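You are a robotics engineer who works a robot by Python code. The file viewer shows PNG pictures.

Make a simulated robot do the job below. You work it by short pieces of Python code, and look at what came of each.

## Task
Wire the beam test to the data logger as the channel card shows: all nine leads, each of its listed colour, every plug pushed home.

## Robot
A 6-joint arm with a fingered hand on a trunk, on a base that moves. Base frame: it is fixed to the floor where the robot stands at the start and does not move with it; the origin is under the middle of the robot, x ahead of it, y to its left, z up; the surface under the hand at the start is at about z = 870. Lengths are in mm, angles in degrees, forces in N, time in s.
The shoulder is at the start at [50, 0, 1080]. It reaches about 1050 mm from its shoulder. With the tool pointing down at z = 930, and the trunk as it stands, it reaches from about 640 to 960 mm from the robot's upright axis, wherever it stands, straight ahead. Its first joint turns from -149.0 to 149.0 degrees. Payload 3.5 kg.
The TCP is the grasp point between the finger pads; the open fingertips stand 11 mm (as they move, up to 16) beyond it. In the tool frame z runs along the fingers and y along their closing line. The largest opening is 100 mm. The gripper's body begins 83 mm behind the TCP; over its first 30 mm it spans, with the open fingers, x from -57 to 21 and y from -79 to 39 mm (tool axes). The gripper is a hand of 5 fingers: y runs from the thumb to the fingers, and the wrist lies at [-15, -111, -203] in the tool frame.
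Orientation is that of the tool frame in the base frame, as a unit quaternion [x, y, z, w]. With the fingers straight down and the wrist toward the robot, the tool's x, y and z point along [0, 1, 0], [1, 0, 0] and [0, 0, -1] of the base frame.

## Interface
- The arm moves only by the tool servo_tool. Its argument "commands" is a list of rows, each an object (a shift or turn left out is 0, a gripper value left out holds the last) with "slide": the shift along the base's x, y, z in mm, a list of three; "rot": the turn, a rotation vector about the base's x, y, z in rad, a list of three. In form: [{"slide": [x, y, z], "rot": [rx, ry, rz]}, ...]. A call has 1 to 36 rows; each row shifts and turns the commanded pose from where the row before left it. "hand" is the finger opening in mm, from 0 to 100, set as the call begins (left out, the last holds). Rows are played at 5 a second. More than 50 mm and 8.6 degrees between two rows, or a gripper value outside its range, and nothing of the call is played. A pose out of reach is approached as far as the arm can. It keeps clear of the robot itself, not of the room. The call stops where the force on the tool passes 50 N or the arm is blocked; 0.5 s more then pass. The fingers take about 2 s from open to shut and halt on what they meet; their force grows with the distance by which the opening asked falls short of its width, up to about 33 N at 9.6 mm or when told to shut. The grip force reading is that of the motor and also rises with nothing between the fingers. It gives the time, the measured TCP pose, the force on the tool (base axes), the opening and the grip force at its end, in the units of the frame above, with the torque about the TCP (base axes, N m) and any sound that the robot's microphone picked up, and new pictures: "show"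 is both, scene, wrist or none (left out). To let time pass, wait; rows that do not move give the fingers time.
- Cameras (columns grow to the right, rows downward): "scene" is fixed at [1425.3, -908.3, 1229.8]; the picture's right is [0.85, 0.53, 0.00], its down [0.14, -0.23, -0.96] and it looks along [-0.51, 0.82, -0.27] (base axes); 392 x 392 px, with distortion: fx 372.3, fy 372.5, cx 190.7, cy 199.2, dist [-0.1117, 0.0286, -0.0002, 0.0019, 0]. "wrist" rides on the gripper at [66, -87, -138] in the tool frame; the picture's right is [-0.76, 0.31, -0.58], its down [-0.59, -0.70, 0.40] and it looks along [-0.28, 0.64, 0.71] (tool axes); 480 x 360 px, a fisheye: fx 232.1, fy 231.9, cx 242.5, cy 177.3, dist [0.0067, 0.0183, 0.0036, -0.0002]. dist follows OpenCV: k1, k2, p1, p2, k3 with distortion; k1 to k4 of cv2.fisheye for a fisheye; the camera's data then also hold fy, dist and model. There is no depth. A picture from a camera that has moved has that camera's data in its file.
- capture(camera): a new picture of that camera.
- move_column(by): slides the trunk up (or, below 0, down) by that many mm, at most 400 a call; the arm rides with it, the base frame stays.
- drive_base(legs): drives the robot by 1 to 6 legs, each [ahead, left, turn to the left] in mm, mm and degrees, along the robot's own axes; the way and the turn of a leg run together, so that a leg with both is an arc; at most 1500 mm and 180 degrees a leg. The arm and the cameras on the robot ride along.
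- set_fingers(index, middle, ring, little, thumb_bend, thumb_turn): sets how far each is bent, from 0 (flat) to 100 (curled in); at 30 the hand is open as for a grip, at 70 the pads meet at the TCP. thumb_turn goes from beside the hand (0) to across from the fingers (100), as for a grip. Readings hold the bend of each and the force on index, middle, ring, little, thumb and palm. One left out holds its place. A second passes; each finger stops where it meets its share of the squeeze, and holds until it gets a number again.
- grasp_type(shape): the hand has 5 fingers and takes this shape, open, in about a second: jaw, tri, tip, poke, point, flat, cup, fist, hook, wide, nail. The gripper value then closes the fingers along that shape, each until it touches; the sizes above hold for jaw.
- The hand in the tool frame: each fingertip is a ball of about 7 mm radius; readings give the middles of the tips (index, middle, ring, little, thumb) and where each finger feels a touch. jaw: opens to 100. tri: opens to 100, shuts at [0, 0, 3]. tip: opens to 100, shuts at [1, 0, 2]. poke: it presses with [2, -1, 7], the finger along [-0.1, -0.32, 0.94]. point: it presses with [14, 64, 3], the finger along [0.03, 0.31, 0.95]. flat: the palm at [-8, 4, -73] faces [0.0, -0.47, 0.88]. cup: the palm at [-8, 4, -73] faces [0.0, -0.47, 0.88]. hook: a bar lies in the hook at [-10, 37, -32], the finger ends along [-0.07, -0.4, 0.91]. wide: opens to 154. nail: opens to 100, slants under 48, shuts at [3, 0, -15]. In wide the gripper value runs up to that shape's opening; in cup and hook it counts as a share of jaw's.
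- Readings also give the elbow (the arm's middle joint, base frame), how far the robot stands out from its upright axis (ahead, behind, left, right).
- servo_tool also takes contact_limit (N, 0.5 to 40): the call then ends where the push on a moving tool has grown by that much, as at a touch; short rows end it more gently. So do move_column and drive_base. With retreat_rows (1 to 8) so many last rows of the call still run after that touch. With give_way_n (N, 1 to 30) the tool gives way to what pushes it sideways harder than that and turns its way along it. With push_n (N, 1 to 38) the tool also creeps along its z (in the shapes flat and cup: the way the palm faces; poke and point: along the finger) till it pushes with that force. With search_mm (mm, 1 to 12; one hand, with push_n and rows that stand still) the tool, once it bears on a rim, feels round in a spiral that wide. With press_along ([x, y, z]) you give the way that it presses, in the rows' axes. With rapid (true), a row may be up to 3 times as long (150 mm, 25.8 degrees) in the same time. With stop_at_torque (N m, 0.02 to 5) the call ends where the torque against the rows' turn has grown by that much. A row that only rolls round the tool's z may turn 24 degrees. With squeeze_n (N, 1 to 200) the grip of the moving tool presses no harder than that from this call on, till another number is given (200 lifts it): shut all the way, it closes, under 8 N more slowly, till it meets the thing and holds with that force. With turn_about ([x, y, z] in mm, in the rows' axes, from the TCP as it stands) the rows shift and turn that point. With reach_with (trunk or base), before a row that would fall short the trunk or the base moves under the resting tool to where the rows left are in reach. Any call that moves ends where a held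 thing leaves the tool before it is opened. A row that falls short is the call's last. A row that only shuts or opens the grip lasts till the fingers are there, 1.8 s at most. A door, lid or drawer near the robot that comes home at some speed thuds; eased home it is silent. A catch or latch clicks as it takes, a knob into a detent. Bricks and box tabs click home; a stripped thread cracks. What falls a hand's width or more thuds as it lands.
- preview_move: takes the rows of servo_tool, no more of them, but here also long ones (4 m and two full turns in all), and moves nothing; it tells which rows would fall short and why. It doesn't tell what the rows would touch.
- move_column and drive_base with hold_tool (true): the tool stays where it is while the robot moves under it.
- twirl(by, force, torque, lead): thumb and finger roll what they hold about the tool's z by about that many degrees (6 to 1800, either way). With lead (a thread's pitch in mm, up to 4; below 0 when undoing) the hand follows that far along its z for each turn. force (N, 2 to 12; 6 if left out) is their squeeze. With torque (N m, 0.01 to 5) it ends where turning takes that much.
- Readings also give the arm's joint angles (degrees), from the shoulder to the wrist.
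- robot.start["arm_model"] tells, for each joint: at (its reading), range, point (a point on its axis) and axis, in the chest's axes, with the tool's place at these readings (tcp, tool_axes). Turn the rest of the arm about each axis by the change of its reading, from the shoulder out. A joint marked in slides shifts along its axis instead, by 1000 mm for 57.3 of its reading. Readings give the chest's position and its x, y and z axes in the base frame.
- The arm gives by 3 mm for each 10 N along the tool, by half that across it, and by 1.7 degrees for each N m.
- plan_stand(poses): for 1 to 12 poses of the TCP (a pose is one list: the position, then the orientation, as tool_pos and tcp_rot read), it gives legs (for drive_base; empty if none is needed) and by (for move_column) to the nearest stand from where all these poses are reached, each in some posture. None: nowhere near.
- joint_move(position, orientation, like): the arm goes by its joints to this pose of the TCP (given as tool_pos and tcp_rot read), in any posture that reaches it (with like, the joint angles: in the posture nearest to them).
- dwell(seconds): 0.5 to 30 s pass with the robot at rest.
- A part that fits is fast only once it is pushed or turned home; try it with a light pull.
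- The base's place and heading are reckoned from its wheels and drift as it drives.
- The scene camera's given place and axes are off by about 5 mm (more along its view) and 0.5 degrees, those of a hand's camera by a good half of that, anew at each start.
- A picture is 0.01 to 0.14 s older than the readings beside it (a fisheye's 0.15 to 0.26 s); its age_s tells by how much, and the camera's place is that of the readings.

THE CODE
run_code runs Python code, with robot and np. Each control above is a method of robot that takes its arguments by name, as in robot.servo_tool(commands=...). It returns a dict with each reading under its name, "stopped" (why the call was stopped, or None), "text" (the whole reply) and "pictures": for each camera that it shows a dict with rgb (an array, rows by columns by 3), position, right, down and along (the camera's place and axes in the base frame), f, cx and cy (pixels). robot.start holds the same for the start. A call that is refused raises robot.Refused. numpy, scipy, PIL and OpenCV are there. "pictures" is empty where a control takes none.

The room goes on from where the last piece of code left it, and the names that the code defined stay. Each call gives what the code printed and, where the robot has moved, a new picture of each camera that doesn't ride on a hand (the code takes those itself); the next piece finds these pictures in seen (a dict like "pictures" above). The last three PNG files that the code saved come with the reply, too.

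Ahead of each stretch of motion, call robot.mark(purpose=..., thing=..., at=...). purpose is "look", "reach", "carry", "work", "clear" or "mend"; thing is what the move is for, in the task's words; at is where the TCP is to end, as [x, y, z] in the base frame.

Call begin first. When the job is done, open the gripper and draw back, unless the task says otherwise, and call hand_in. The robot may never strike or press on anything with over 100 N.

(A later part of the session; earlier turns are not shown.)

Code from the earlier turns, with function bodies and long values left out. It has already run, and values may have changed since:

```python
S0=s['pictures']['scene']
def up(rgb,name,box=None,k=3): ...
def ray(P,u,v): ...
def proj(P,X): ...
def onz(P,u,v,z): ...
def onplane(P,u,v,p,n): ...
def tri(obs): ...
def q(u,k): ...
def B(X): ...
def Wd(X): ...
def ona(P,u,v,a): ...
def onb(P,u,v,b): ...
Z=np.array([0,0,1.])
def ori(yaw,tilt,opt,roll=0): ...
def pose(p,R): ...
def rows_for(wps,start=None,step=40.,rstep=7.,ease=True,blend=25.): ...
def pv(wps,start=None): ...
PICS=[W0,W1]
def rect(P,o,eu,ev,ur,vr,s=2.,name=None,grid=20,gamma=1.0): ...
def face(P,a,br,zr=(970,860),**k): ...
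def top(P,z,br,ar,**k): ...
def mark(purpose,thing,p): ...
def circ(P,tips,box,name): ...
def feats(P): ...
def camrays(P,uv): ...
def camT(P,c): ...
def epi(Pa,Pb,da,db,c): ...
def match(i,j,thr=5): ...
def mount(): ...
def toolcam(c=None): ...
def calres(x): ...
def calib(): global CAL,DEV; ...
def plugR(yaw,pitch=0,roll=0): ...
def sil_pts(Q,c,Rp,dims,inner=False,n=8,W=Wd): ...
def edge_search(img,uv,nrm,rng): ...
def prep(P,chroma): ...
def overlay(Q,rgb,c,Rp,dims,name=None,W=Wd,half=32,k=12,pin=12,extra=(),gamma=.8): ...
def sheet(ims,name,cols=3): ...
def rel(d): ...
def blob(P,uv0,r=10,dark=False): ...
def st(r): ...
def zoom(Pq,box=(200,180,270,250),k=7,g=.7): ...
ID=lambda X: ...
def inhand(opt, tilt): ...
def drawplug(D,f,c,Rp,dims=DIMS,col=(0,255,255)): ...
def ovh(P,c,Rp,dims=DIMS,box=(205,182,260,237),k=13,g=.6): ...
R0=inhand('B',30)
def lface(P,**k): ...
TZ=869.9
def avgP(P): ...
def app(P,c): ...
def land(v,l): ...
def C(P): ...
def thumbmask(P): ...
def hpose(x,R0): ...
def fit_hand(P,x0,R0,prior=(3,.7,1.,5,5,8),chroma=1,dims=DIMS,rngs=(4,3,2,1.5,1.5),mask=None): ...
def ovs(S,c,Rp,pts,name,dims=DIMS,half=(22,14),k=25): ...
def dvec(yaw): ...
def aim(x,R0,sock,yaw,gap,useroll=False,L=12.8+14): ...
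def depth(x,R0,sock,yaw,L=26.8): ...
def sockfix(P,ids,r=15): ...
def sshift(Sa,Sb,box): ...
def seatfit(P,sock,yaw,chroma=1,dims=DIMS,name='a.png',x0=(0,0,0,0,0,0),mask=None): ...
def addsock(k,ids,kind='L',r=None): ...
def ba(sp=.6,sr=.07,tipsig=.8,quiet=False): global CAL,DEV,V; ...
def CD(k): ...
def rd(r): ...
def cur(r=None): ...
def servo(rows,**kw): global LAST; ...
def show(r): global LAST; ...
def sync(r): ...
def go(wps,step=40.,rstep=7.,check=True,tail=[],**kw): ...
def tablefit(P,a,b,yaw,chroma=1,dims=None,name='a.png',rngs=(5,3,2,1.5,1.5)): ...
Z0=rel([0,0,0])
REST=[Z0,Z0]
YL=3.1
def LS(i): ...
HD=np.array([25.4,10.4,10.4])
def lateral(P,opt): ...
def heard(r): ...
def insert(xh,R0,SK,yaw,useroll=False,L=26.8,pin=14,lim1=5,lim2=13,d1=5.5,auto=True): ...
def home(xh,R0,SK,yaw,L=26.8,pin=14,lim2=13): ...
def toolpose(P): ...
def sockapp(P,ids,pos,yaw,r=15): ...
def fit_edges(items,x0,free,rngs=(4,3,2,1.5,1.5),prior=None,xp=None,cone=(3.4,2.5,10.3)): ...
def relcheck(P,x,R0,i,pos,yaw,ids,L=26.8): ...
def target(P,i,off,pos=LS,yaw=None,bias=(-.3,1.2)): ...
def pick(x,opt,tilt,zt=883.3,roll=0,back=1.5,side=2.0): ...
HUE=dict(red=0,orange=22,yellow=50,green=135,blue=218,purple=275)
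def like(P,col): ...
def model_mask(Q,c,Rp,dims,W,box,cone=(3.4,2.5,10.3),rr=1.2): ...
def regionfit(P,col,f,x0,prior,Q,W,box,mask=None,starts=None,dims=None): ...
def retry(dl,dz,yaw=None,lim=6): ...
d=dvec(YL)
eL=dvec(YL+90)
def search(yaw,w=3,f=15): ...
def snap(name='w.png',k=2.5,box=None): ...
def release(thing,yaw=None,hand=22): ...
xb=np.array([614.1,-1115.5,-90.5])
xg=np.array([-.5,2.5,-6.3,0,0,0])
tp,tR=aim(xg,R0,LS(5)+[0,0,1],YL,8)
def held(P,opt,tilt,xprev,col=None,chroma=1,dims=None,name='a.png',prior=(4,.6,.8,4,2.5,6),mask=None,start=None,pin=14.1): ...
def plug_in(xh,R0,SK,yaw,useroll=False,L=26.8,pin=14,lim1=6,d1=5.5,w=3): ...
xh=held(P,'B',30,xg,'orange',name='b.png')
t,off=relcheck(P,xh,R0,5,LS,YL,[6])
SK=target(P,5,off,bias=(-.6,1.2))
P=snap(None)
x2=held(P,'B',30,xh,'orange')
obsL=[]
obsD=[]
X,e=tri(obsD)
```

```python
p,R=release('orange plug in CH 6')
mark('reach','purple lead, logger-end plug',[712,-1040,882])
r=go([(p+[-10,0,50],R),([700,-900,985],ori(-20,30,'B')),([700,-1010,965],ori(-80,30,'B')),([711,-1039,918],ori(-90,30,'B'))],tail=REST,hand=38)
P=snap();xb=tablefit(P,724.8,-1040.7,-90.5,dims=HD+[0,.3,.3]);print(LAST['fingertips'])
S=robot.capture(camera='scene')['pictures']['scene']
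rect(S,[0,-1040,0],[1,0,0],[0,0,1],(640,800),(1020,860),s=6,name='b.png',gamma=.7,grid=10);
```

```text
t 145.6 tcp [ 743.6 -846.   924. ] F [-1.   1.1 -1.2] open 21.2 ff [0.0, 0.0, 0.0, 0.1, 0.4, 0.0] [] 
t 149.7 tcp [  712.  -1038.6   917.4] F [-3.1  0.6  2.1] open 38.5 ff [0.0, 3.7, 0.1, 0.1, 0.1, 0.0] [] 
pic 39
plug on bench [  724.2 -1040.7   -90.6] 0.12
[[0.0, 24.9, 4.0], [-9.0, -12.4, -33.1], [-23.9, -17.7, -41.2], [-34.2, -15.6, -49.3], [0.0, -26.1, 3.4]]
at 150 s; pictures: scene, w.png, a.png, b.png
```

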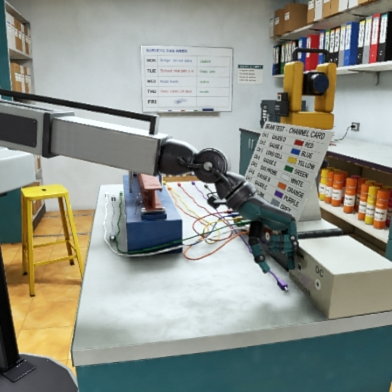

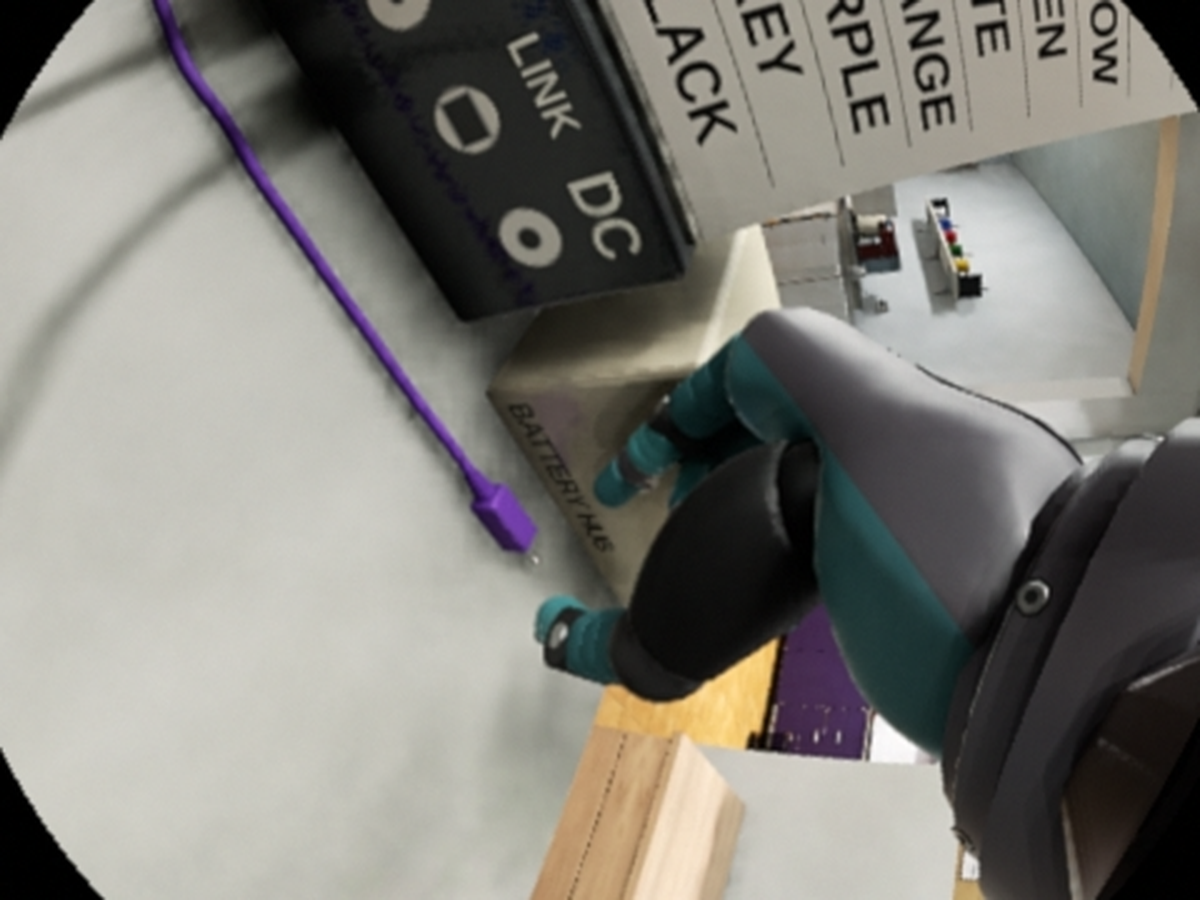

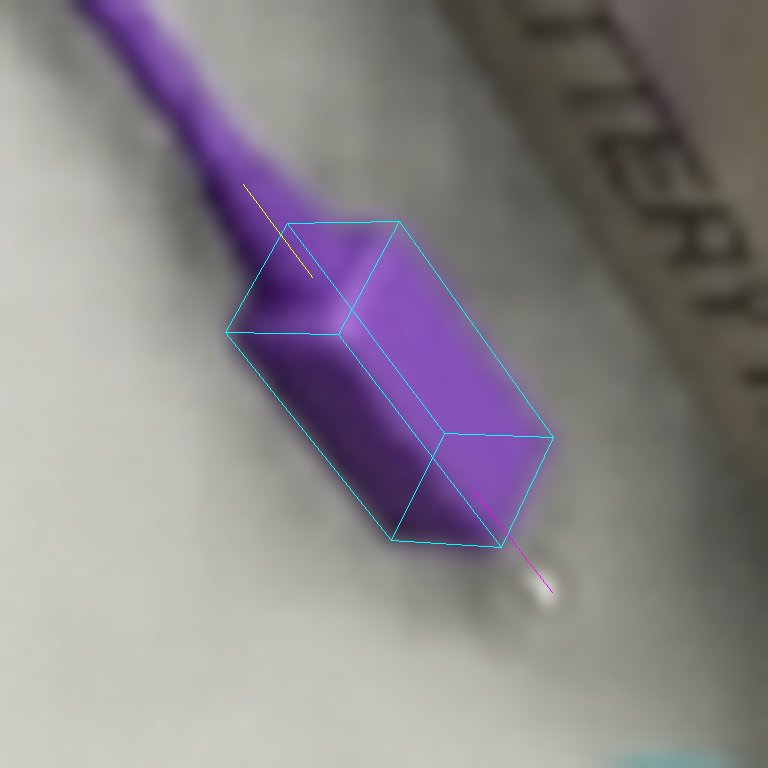

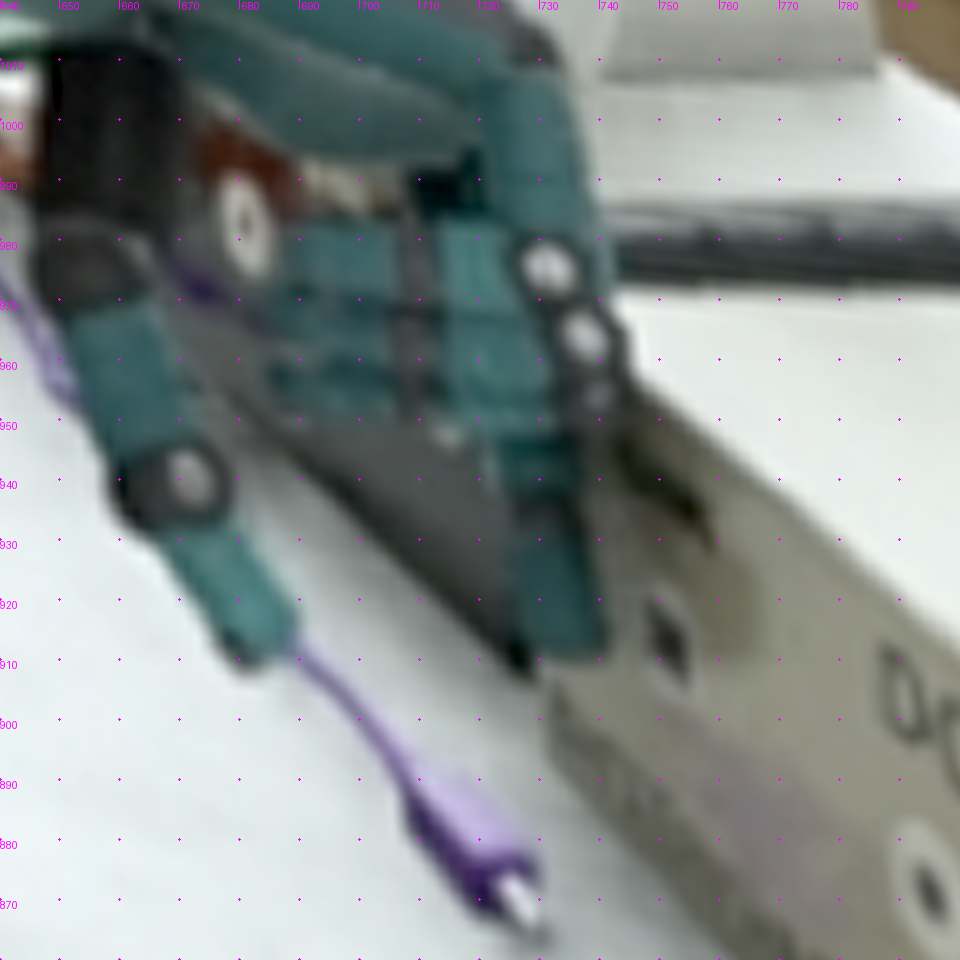

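```python
print(LAST.get('touch'))
r=go([([705.5,-1039.5,912],None),([705.5,-1039.7,883.5],ori(-90.5,30,'B'))],step=9,hand=54,contact_limit=5);print(LAST['fingertips'],LAST.get('touch'))
P=snap();tablefit(P,724.2,-1040.7,-90.5,dims=HD+[0,.3,.3]);
```

```text
[None, [-8.9, 38.4, -34.0], None, None, None]
t 151.6 tcp [  706.2 -1040.    882.1] F [-0.5  0.1  0.3] open 52.9 ff [0.0, 0.0, 0.0, 0.1, 0.1, 0.1] [] 
[[0.2, 34.4, 3.5], [-8.5, -11.9, -32.3], [-23.9, -17.7, -41.2], [-34.2, -15.6, -49.3], [-0.3, -35.0, 3.7]] None
pic 40
plug on bench [  722.4 -1038.4   -90.3] 0.18
at 152 s; pictures: scene, w.png, a.png
```

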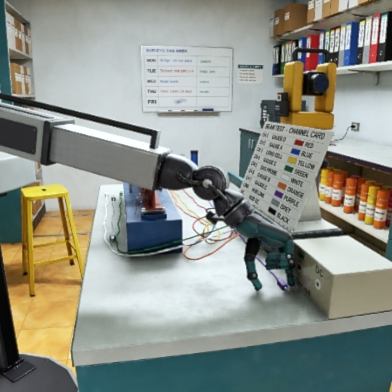

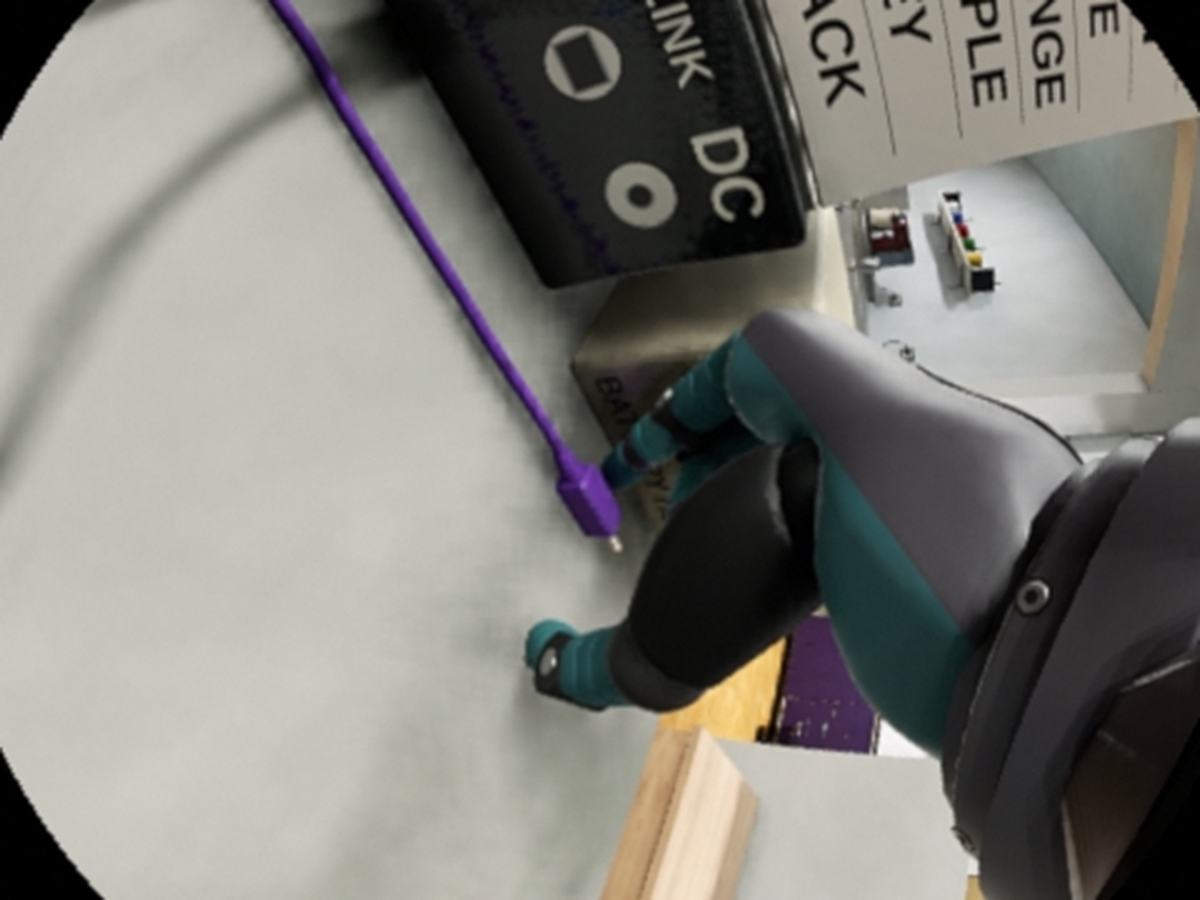

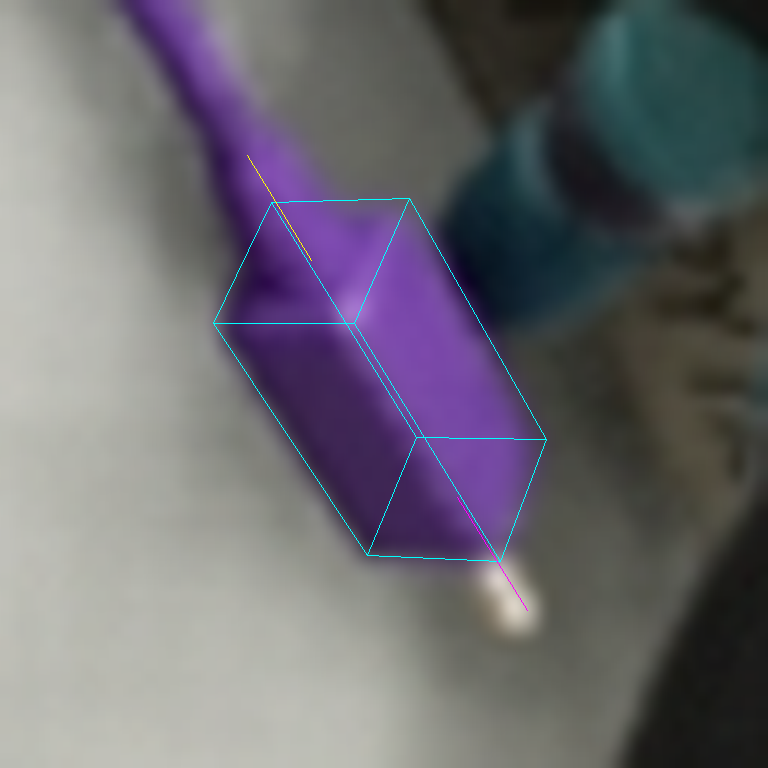

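```python
def close():
    r=servo([Z0]*2,hand=0,squeeze_n=20,push_n=2,press_along=[0,0,-1]);show(r);print(r['fingertips'][0],r['fingertips'][4],r.get('touch'))
    if not(3.5<r['opening']<22) or min(r['finger forces'][0],r['finger forces'][4])<4: raise RuntimeError('grip?')
    return r
r=close()
xg=np.array([-.5,(r['fingertips'][0][1]+r['fingertips'][4][1])/2+.7,-6.3,0,0,0])
tp,tR=aim(xg,R0,LS(6)+[0,0,1.5],YL,8)
mark('carry','purple lead to logger CH 7',tp)
r=go([([698,-1036,920],ori(-84,30,'B')),([685,-965,952],ori(-40,30,'B')),([708,-900,940],ori(-3,30,'B')),(tp,tR)],tail=REST)
P=snap();xh=held(P,'B',30,xg,'purple');print(P['tips'][0],P['tips'][4],P['touch']);t,off=relcheck(P,xh,R0,6,LS,YL,[8]);print(cur()[0]-toolpose(P)[0])
```

```text
t 155.1 tcp [  706.1 -1039.7   881.6] F [ 0.9 -0.7  1.9] open 6.4 ff [12.0, 0.0, 0.0, 0.0, 11.7, 0.0] [] 
[1.9, 10.5, 2.0] [-0.7, -10.8, 1.9] [[2.0, 5.5, 2.5], None, None, None, [-0.1, -5.7, 2.0]]
t 158.9 tcp [ 724.3 -881.8  923.4] F [ 0.3  0.2 -0.3] open 9.8 ff [6.7, 0.0, 0.0, 0.0, 6.8, 0.0] [] 
pic 41
held [-0.8  0.3 -6.4  1.2  0.3 -0.9  0.8] tip [26.   0.8 -6.3] 0.2
[1.6, 11.4, 2.7] [0.6, -11.1, 2.4] [[2.1, 6.0, 1.8], None, None, None, [0.6, -6.5, 3.0]]
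tip vs socket [-8.1 -2.9  0.5] off [-0.   2.7  1.5] tcp [-34.1  -3.8   6.8]
[0.  0.4 0.1]
at 159 s; pictures: scene, w.png, a.png
```

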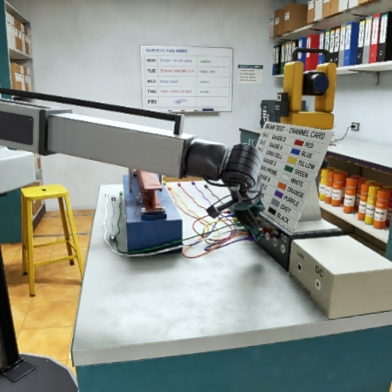

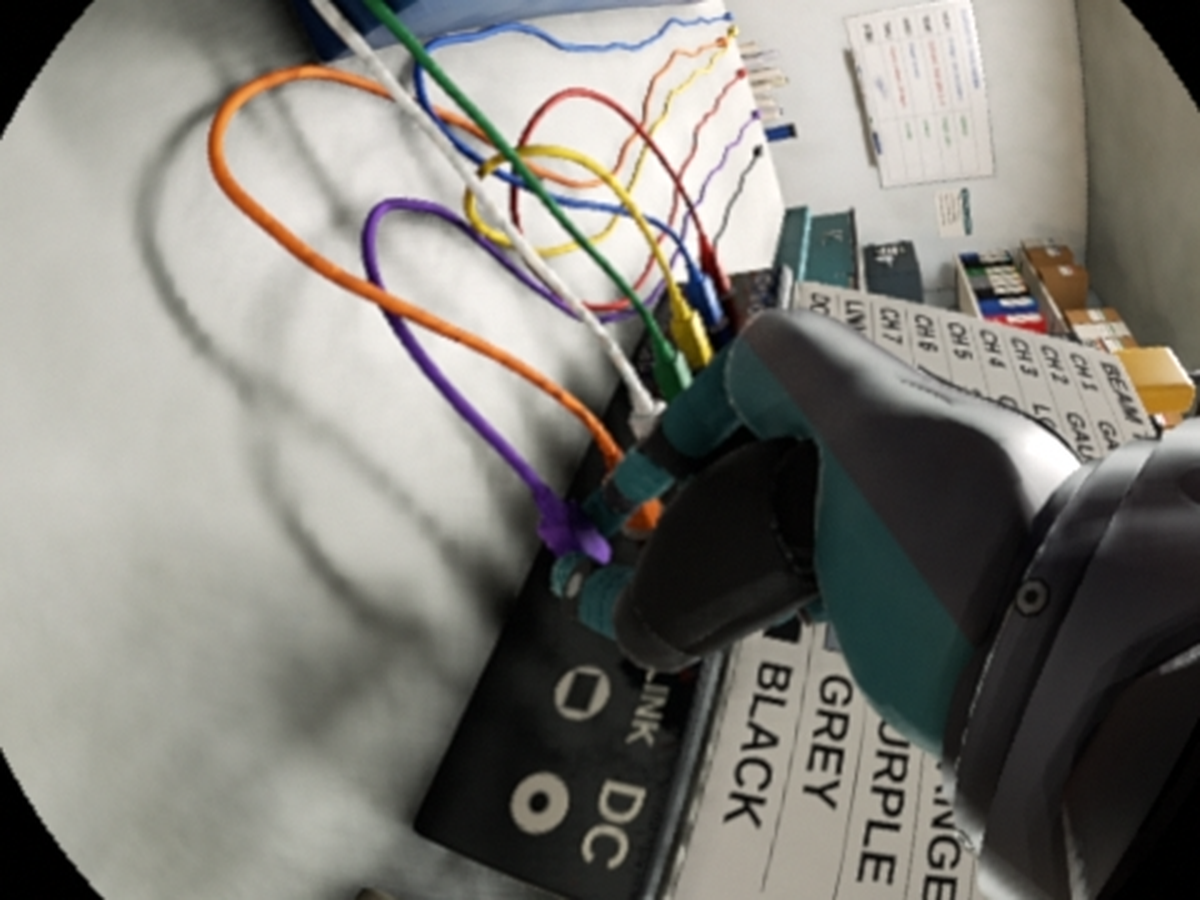

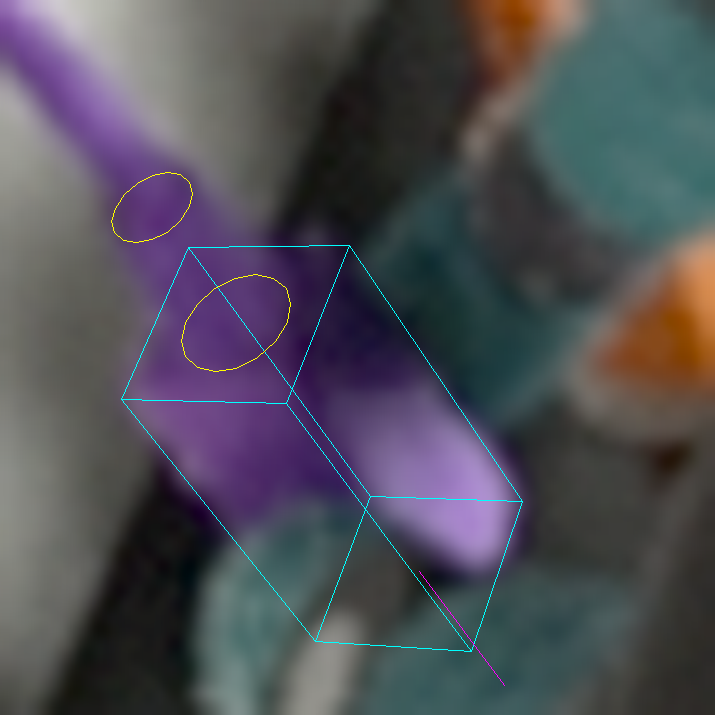

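```python
SK=target(P,6,off,bias=(-1.4,1.3));print(SK-LS(6))
mark('work','purple plug into logger CH 7',aim(xh,R0,SK,YL,-13)[0])
r=plug_in(xh,R0,SK,YL)
P=snap(None);x2=held(P,'B',30,xh,'purple');relcheck(P,x2,R0,6,LS,YL,[8]);
```

```text
[-0.   1.5  2.9]
t 161.0 tcp [ 735.4 -878.6  923.4] F [-3.3  0.5  0.5] open 6.2 ff [11.8, 0.0, 0.1, 0.1, 10.9, 0.0] [] 
depth [ 4.5  0.2 -0.1] F [-3.3  0.7  0.5]
t 163.4 tcp [ 740.8 -879.2  922.5] F [-7.1 -0.3 -0.4] open 7.1 ff [18.9, 0.1, 0.1, 0.0, 18.9, 0.1] [] STOP: stopped in row 9: the force on the tool changed by as much as was asked; the commanded pos
depth [ 8.7 -0.5 -1.2] F [-7.1  0.1 -0.4]
pic 42
held [-3.9 -0.1 -6.6 -1.4 -0.4 -0.7  0.8] tip [22.9 -0.8 -6.8] 0.3
tip vs socket [ 5.5 -1.9  2.2] off [-0.   2.7 -0.5] tcp [-17.3  -0.8   9.3]
at 163 s; pictures: scene, a.png
```

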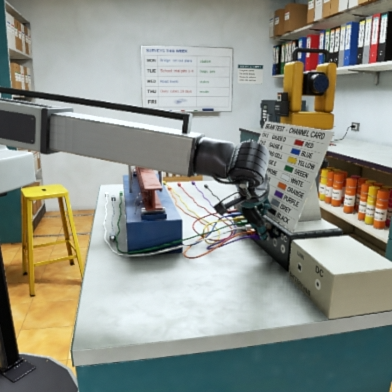

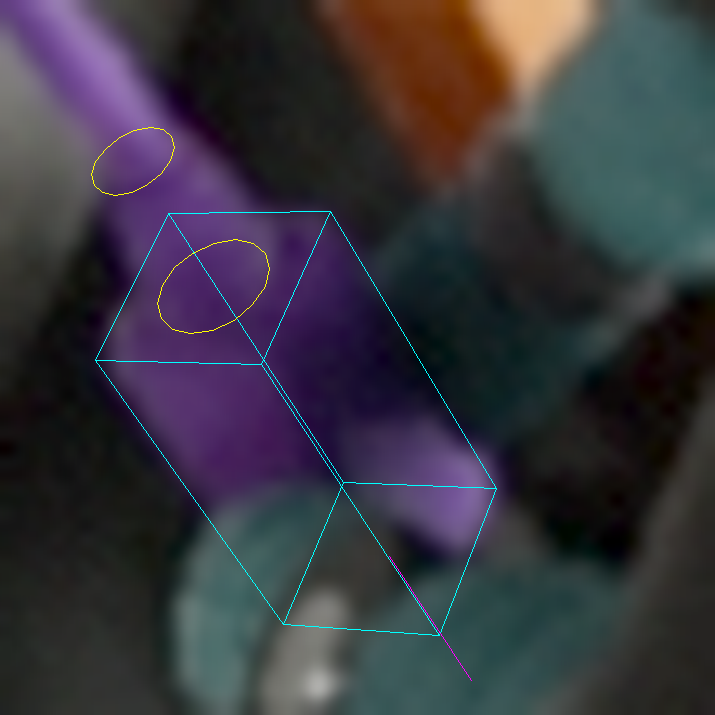

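```python
p0=cur()[0];print(LAST['fingertips'][0],LAST['fingertips'][4],LAST['touch'])
r=servo([rel(d*1.3)]*10,contact_limit=14);show(r);print(plugR(YL).T@(cur()[0]-p0),LAST['touch'])
P=snap(None);x2=held(P,'B',30,x2,'purple');relcheck(P,x2,R0,6,LS,YL,[8]);
```

```text
[0.8, 9.7, 2.0] [2.2, -10.7, 1.9] [[2.5, 5.4, 1.9], None, None, None, [0.6, -6.0, 2.2]]
t 166.0 tcp [ 746.7 -878.6  923.5] F [-9.5 -0.6 -0.6] open 7.8 ff [18.8, 0.1, 0.0, 0.0, 19.5, 0.0] [] STOP: stopped in row 10: the force on the tool changed by as much as was asked; the commanded po
[5.9 0.3 1. ] [[1.5, 6.0, 3.7], None, None, None, [5.5, -6.3, 1.3]]
pic 43
held [-9.3  0.2 -6.8 -3.9 -2.1 -0.   0.8] tip [17.4 -1.6 -7.8] 0.38
tip vs socket [ 4.8 -3.4  2.2] off [-0.   2.4 -0.7] tcp [-12.4  -1.5  10.3]
at 166 s; pictures: scene, a.png
```

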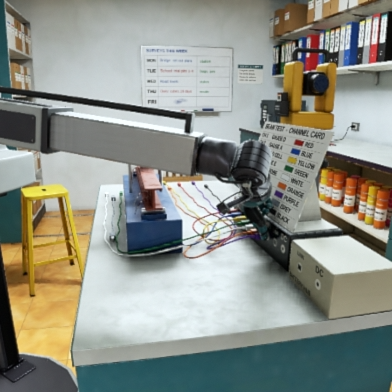

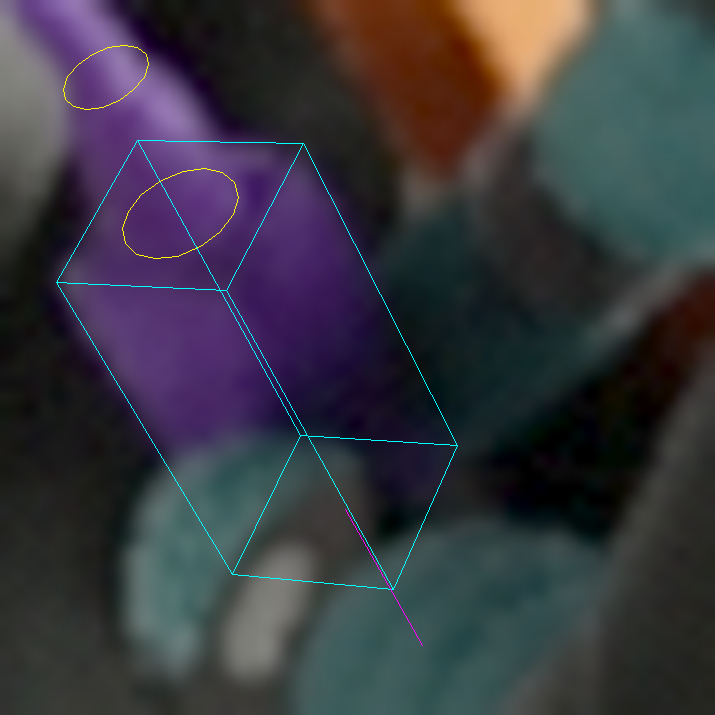

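```python
p,R=cur();mark('mend','purple plug in logger CH 7',p-d*14-Z*2.5)
r=servo([rel(-d*2),Z0,Z0,Z0],hand=24);show(r)
r=servo([rel(-d*6),rel(-d*6-Z*2.2)]+REST);show(r)
P=snap();off=sockapp(P,[8],LS,YL);print(off)
x,I=seatfit(P,LS(6)+off,YL,dims=HD+.6,x0=(-8,0,0,0,0,0),mask=thumbmask(P))
S=robot.capture(camera='scene')['pictures']['scene'];up(S['rgb'],'s.png',(235,215,285,255),20)
```

```text
t 167.3 tcp [ 745.7 -879.   922.6] F [-0.8 -1.   0. ] open 22.8 ff [1.4, 0.1, 0.1, 0.1, 0.1, 0.0] [] 
t 168.6 tcp [ 734.6 -879.3  920.3] F [-0.1 -0.4  0.4] open 23.7 ff [0.0, 0.1, 0.0, 0.1, 0.1, 0.1] [] 
pic 44
[-0.1  2.5  0.1]
seat: front face ahead of socket, left, up, ypr [-6.8 -0.6  1.1  0.5  0.6 -0.3] 0.39
at 169 s; pictures: scene, w.png, a.png, s.png
```

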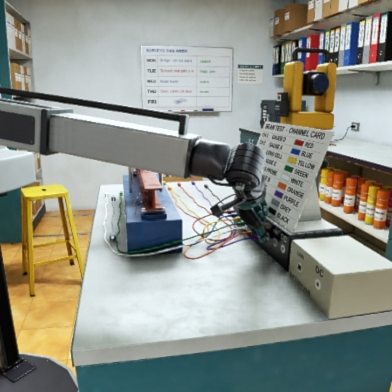

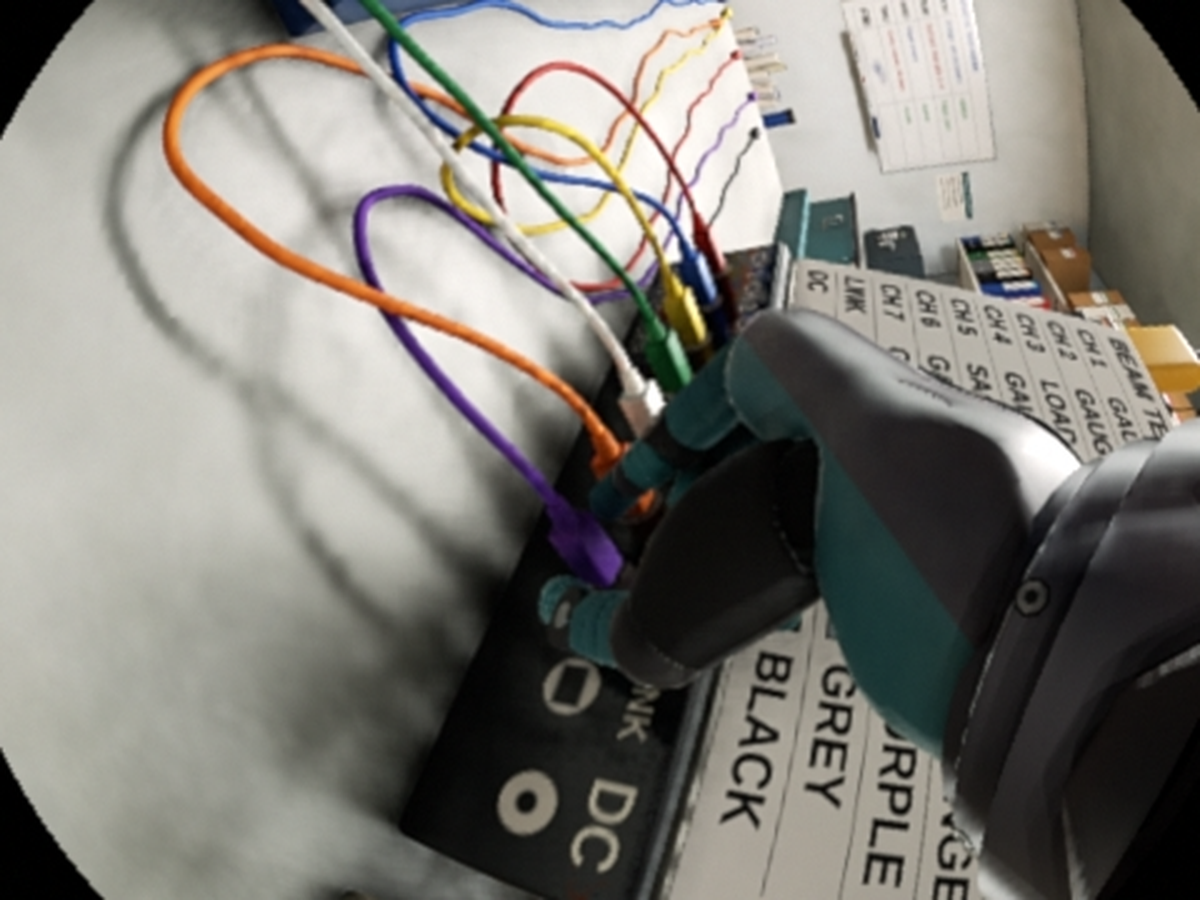

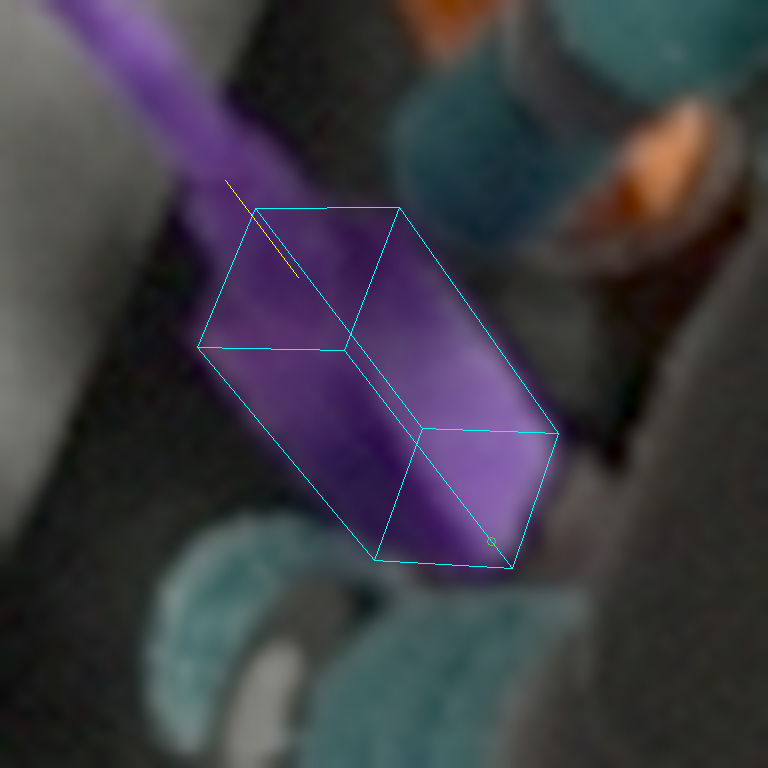

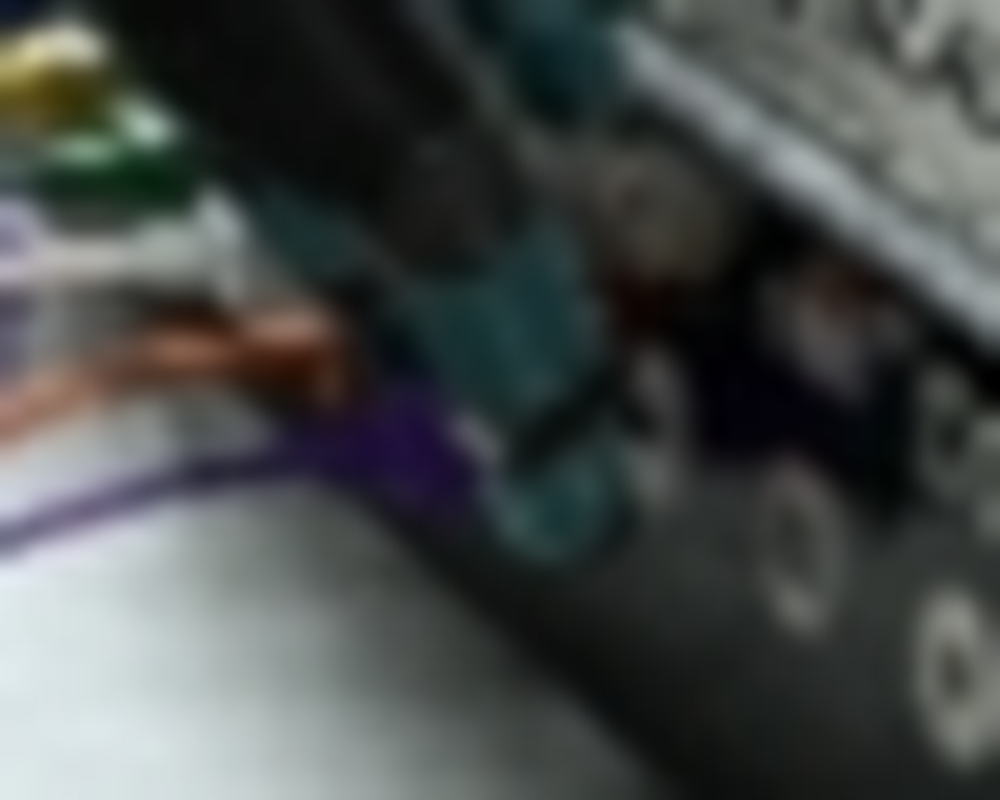

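```python
r=servo([rel(-d*2-Z*.8),Z0,Z0,Z0,Z0,Z0],hand=0,squeeze_n=200);show(r);print(r['fingertips'][0],r['fingertips'][4],r.get('touch'),r['gripper_force'])
p0=cur()[0];mark('work','purple plug into logger CH 7',p0+d*6)
r=servo([rel(d*1.5)]*12,contact_limit=26);show(r);print(plugR(YL).T@(cur()[0]-p0),LAST['touch'])
P=snap(None);x2=held(P,'B',30,[2,0,-4.5,0,0,0],'purple',prior=(4,.6,1.5,4,2.5,6));relcheck(P,x2,R0,6,LS,YL,[8]);
```

```text
t 170.3 tcp [ 732.4 -880.   919.6] F [ 0.7 -1.2  0.6] open 7.6 ff [27.4, 0.0, 0.0, 0.0, 29.3, 0.0] [] 
[0.4, 11.2, 3.4] [-0.2, -9.5, 2.5] [[0.4, 6.8, 2.2], None, None, None, [-0.4, -4.5, 2.0]] 32.6
t 172.9 tcp [ 740.2 -879.2  921.2] F [-22.3  -5.2   0.4] open 8.6 ff [29.8, 0.1, 0.0, 0.1, 35.2, 0.0] [] 
[8.2 0.1 1.5] [[1.4, 7.4, 2.4], None, None, None, [5.5, -4.3, 1.0]]
pic 45
held [-2.7  2.  -4.5 -1.  -0.5  0.3  0.5] tip [24.1  1.5 -4.7] 0.4
tip vs socket [ 6.4 -0.9  1.5] off [-0.   2.3  0.1] tcp [-17.6  -2.1   6.8]
at 173 s; pictures: scene, a.png
```

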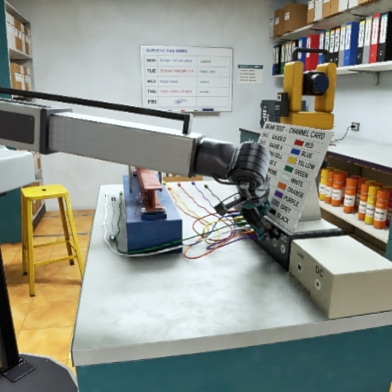

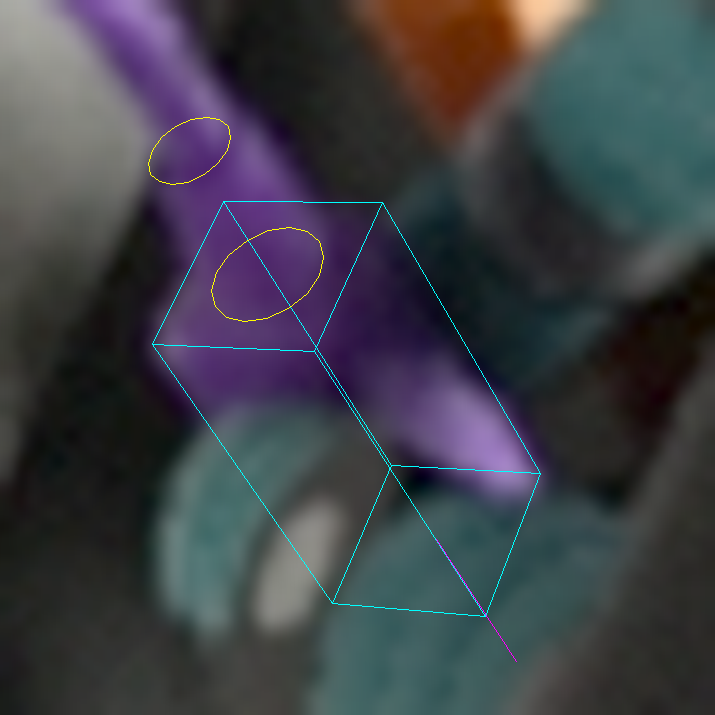

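```python
S=robot.capture(camera='scene')['pictures']['scene']
print('card',sshift(S0,S,(275,125,325,200)),'hub',sshift(S0,S,(295,245,340,300)),LAST['moment'])
p0=cur()[0]
r=servo([rel(-eL*1.2),rel(-eL*.8+d*.8)]+[rel(d*1.2)]*5,contact_limit=10);show(r);print(plugR(YL).T@(cur()[0]-p0),LAST['touch'],np.round(B(LAST['moment']),2).tolist())
P=snap(None);x2=held(P,'B',30,[-2,0,-4.5,0,0,0],'purple',prior=(4,.6,1.5,4,2.5,6));relcheck(P,x2,R0,6,LS,YL,[8]);
```

```text
card ([0.009999999776482582, 0.0], 0.992) hub ([-0.10999999940395355, 0.07999999821186066], 0.99) [-0.08, 0.02, 0.19]
t 174.6 tcp [ 746.5 -880.3  922.4] F [-28.8  -3.6   1.8] open 9.2 ff [29.5, 0.0, 0.0, 0.1, 34.3, 0.0] [] 
[ 6.5 -1.7  0.5] [[1.6, 8.8, 3.2], None, None, None, [10.4, -2.2, 0.1]] [-0.07, 0.09, 0.3]
pic 46
held [-7.7  3.1 -6.2 -4.4 -3.1  0.2  0.7] tip [19.   1.1 -7.6] 0.5
tip vs socket [ 6.4 -2.5 -0.1] off [-0.   1.9  0.2] tcp [-12.4  -3.5   7.9]
at 175 s; pictures: scene, a.png
```

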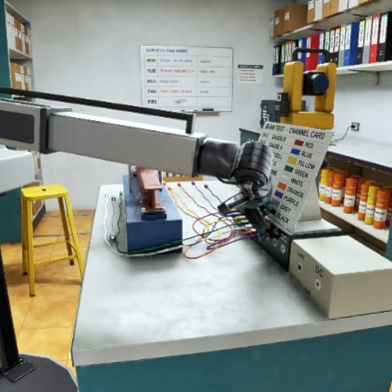

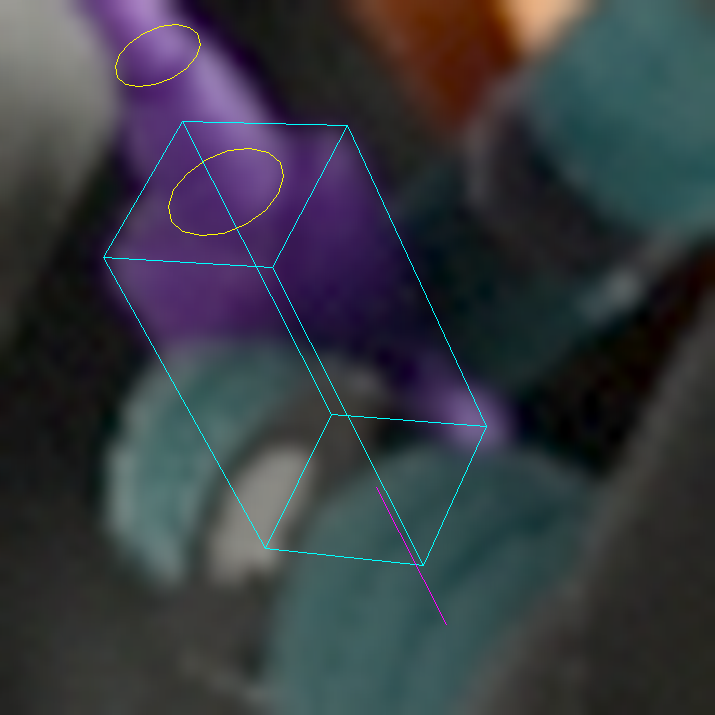

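```python
p,R=cur();mark('mend','purple plug in logger CH 7',p-d*14)
r=servo([rel(-d*4.5)]*3);show(r);print(LAST['touch'],np.round(B(LAST['moment']),2).tolist())
r=servo([Z0,Z0,Z0],hand=24);show(r)
P=snap(None);off=sockapp(P,[8],LS,YL);print(off)
x,I=seatfit(P,LS(6)+off,YL,dims=HD+.6,x0=(-7,0,0,0,0,0),mask=thumbmask(P))
cen=LS(6)+off+plugR(YL)@np.array([x[0]-13,x[1],x[2]]);print('centre vs tcp',plugR(YL).T@(cen-toolpose(P)[0]))
```

```text
t 175.7 tcp [ 741.7 -881.2  921. ] F [-3.2 -2.6  2. ] open 8.8 ff [28.8, 0.0, 0.0, 0.0, 31.5, 0.1] [] 
[[0.8, 9.6, 2.8], None, None, None, [8.3, -2.8, 0.9]] [-0.01, 0.01, 0.14]
t 178.2 tcp [ 741.7 -881.9  920.7] F [ 0.  -1.1  0.8] open 23.1 ff [0.1, 0.0, 0.1, 0.0, 0.1, 0.0] [] 
pic 47
[-0.1  2.2 -0.8]
seat: front face ahead of socket, left, up, ypr [-6.7 -0.7  1.6  0.3  0.6 -0.5] 0.4
centre vs tcp [-3.6  3.3 -5.6]
at 178 s; pictures: scene, a.png
```

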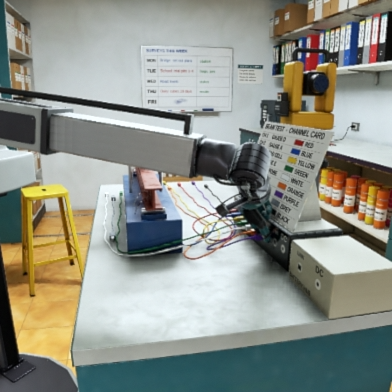

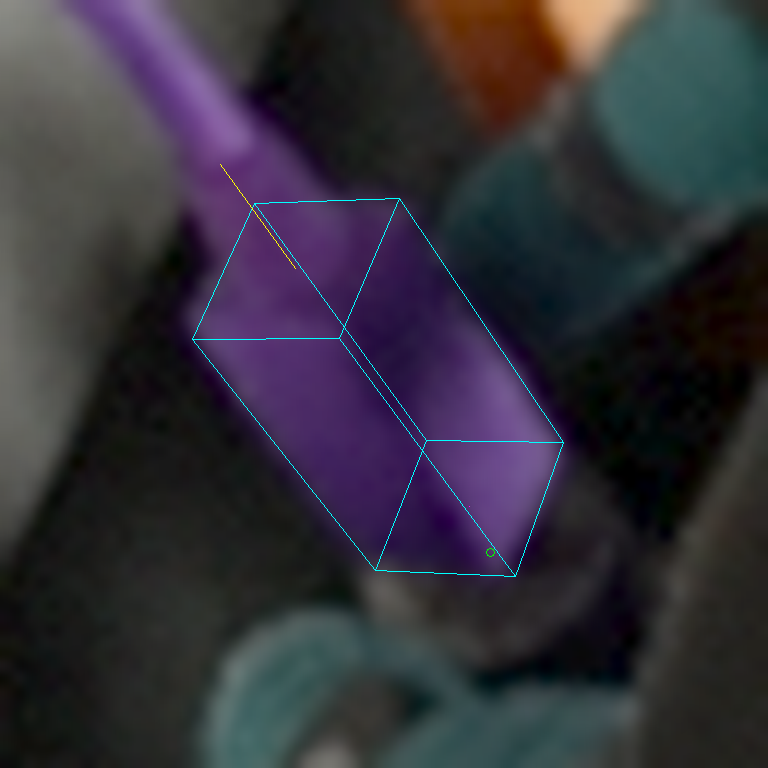

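```python
def wrench(yaw,lever=.019):
    Rs=plugR(yaw);F=Rs.T@B(LAST['force']);M=Rs.T@B(LAST['moment']);Mp=M-np.cross([lever,0,-.004],F);return F,M,Mp
p,R=cur();dd=plugR(YL).T@(cen-toolpose(P)[0])
tg=p+plugR(YL)@(dd-np.array([3.5,1.2,-4.4]))
r=go([(tg,ori(YL+6,30,'B'))],step=6,rstep=4)
r=servo([Z0],hand=0,squeeze_n=24);show(r);print(r['touch'],[np.round(v,2).tolist() for v in wrench(YL)])
def steppush(yaw,n=6,adv=2.5,fmax=27,first=6,lever=.019):
    d=dvec(yaw);e=dvec(yaw+90);tot=0
    for k in range(n):
        F,M,Mp=wrench(yaw,lever)
        dy=float(np.clip(Mp[2]*30,-3,3)) if k else 1.5;dl=float(np.clip(-Mp[2]*7+F[1]*.08,-1,1)) if k else -.3;dz=float(np.clip(Mp[1]*7+F[2]*.08,-1,1)) if k else 0
        a=first if k==0 else (adv if -F[0]<fmax-4 else 0);m=2 if a<4 else 4
        r=servo([dict(slide=list(map(float,Wd((d*a+e*dl+Z*dz)/m))),rot=[0,0,float(np.radians(dy/m))])]*m);tot+=a
        F,M,Mp=wrench(yaw,lever);print(k,'adv',tot,'dyaw %.1f dl %.1f dz %.1f'%(dy,dl,dz),'F',F,'Mpin',np.round(Mp,2).tolist(),heard(r),r['touch'][0],r['touch'][4])
        if heard(r) or r['stopped']: break
    return r
mark('work','purple plug into logger CH 7',cur()[0]+d*6)
r=steppush(YL)
```

```text
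t 179.2 tcp [ 736.6 -877.5  918.6] F [-0.4 -1.   1. ] open 22.8 ff [0.0, 0.1, 0.0, 0.0, 0.0, 0.0] [] 
t 181.3 tcp [ 735.9 -878.4  917.8] F [-0.1 -2.1  0.3] open 5.7 ff [19.6, 0.0, 0.0, 0.0, 22.0, 0.0] [] 
[[2.0, 7.1, 2.3], None, None, None, [-0.2, -5.5, 2.1]] [[-0.25, -2.05, 0.3], [-0.04, 0.03, -0.05], [-0.03, 0.03, -0.01]]
0 adv 6 dyaw 1.5 dl -0.3 dz 0.0 F [-11.6  -1.8  -0.8] Mpin [0.01, -0.01, 0.05] [] [2.6, 6.8, 1.6] [2.3, -4.8, 1.7]
1 adv 8.5 dyaw 1.6 dl -0.5 dz -0.1 F [-9.1 -1.2  0.6] Mpin [-0.01, 0.02, 0.05] ['heard: snap'] [2.1, 8.2, 1.1] [1.3, -4.9, 1.8]
at 183 s; pictures: scene
```

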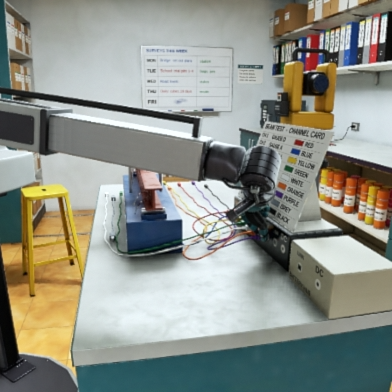

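```python
r=servo([rel(d*1.3)]*2);show(r)
p,R=release('purple plug in CH 7')
r=go([(p+[-12,0,55],R)],step=25,tail=REST)
P=snap();off=sockapp(P,[8],LS,YL,r=12);print(off)
ims=[]
for i,ch in[(6,1),(5,1),(4,0),(3,1),(2,1)]:
    x,I=seatfit(P,LS(i)+off,YL,chroma=ch,dims=HD+.5,x0=(-1.5,0,1,0,0,0),mask=thumbmask(P),name=None);ims.append(I.resize((480,480)))
sheet(ims,'a.png')
```

```text
t 184.1 tcp [ 742.7 -879.6  919.8] F [-11.9  -2.7  -0.1] open 5.8 ff [22.1, 0.0, 0.0, 0.0, 24.7, 0.0] [] 
t 185.4 tcp [ 743.7 -878.   917.7] F [-2.   1.3  1.2] open 24.8 ff [0.0, 0.1, 0.0, 0.0, 2.1, 0.1] [] 
t 186.7 tcp [ 732.7 -878.9  974.2] F [0.4 0.9 0.2] open 26.2 ff [0.1, 0.0, 0.1, 0.0, 0.0, 0.0] [] 
pic 48
[-0.2  3.  -2.4]
seat: front face ahead of socket, left, up, ypr [-2.1  0.1  2.2 -0.1 -0.  -4.8] 0.31
seat: front face ahead of socket, left, up, ypr [-1.7 -0.2  2.3  0.   0.1 -1.2] 0.5
seat: front face ahead of socket, left, up, ypr [-1.1 -0.1  1.3 -0.1 -0.1  2.3] 0.27
seat: front face ahead of socket, left, up, ypr [-0.6  0.2  1.3 -0.1 -0.2  0.8] 0.22
seat: front face ahead of socket, left, up, ypr [-0.2 -0.   1.2 -0.2 -0.3  8.2] 0.27
at 187 s; pictures: scene, w.png, a.png
```

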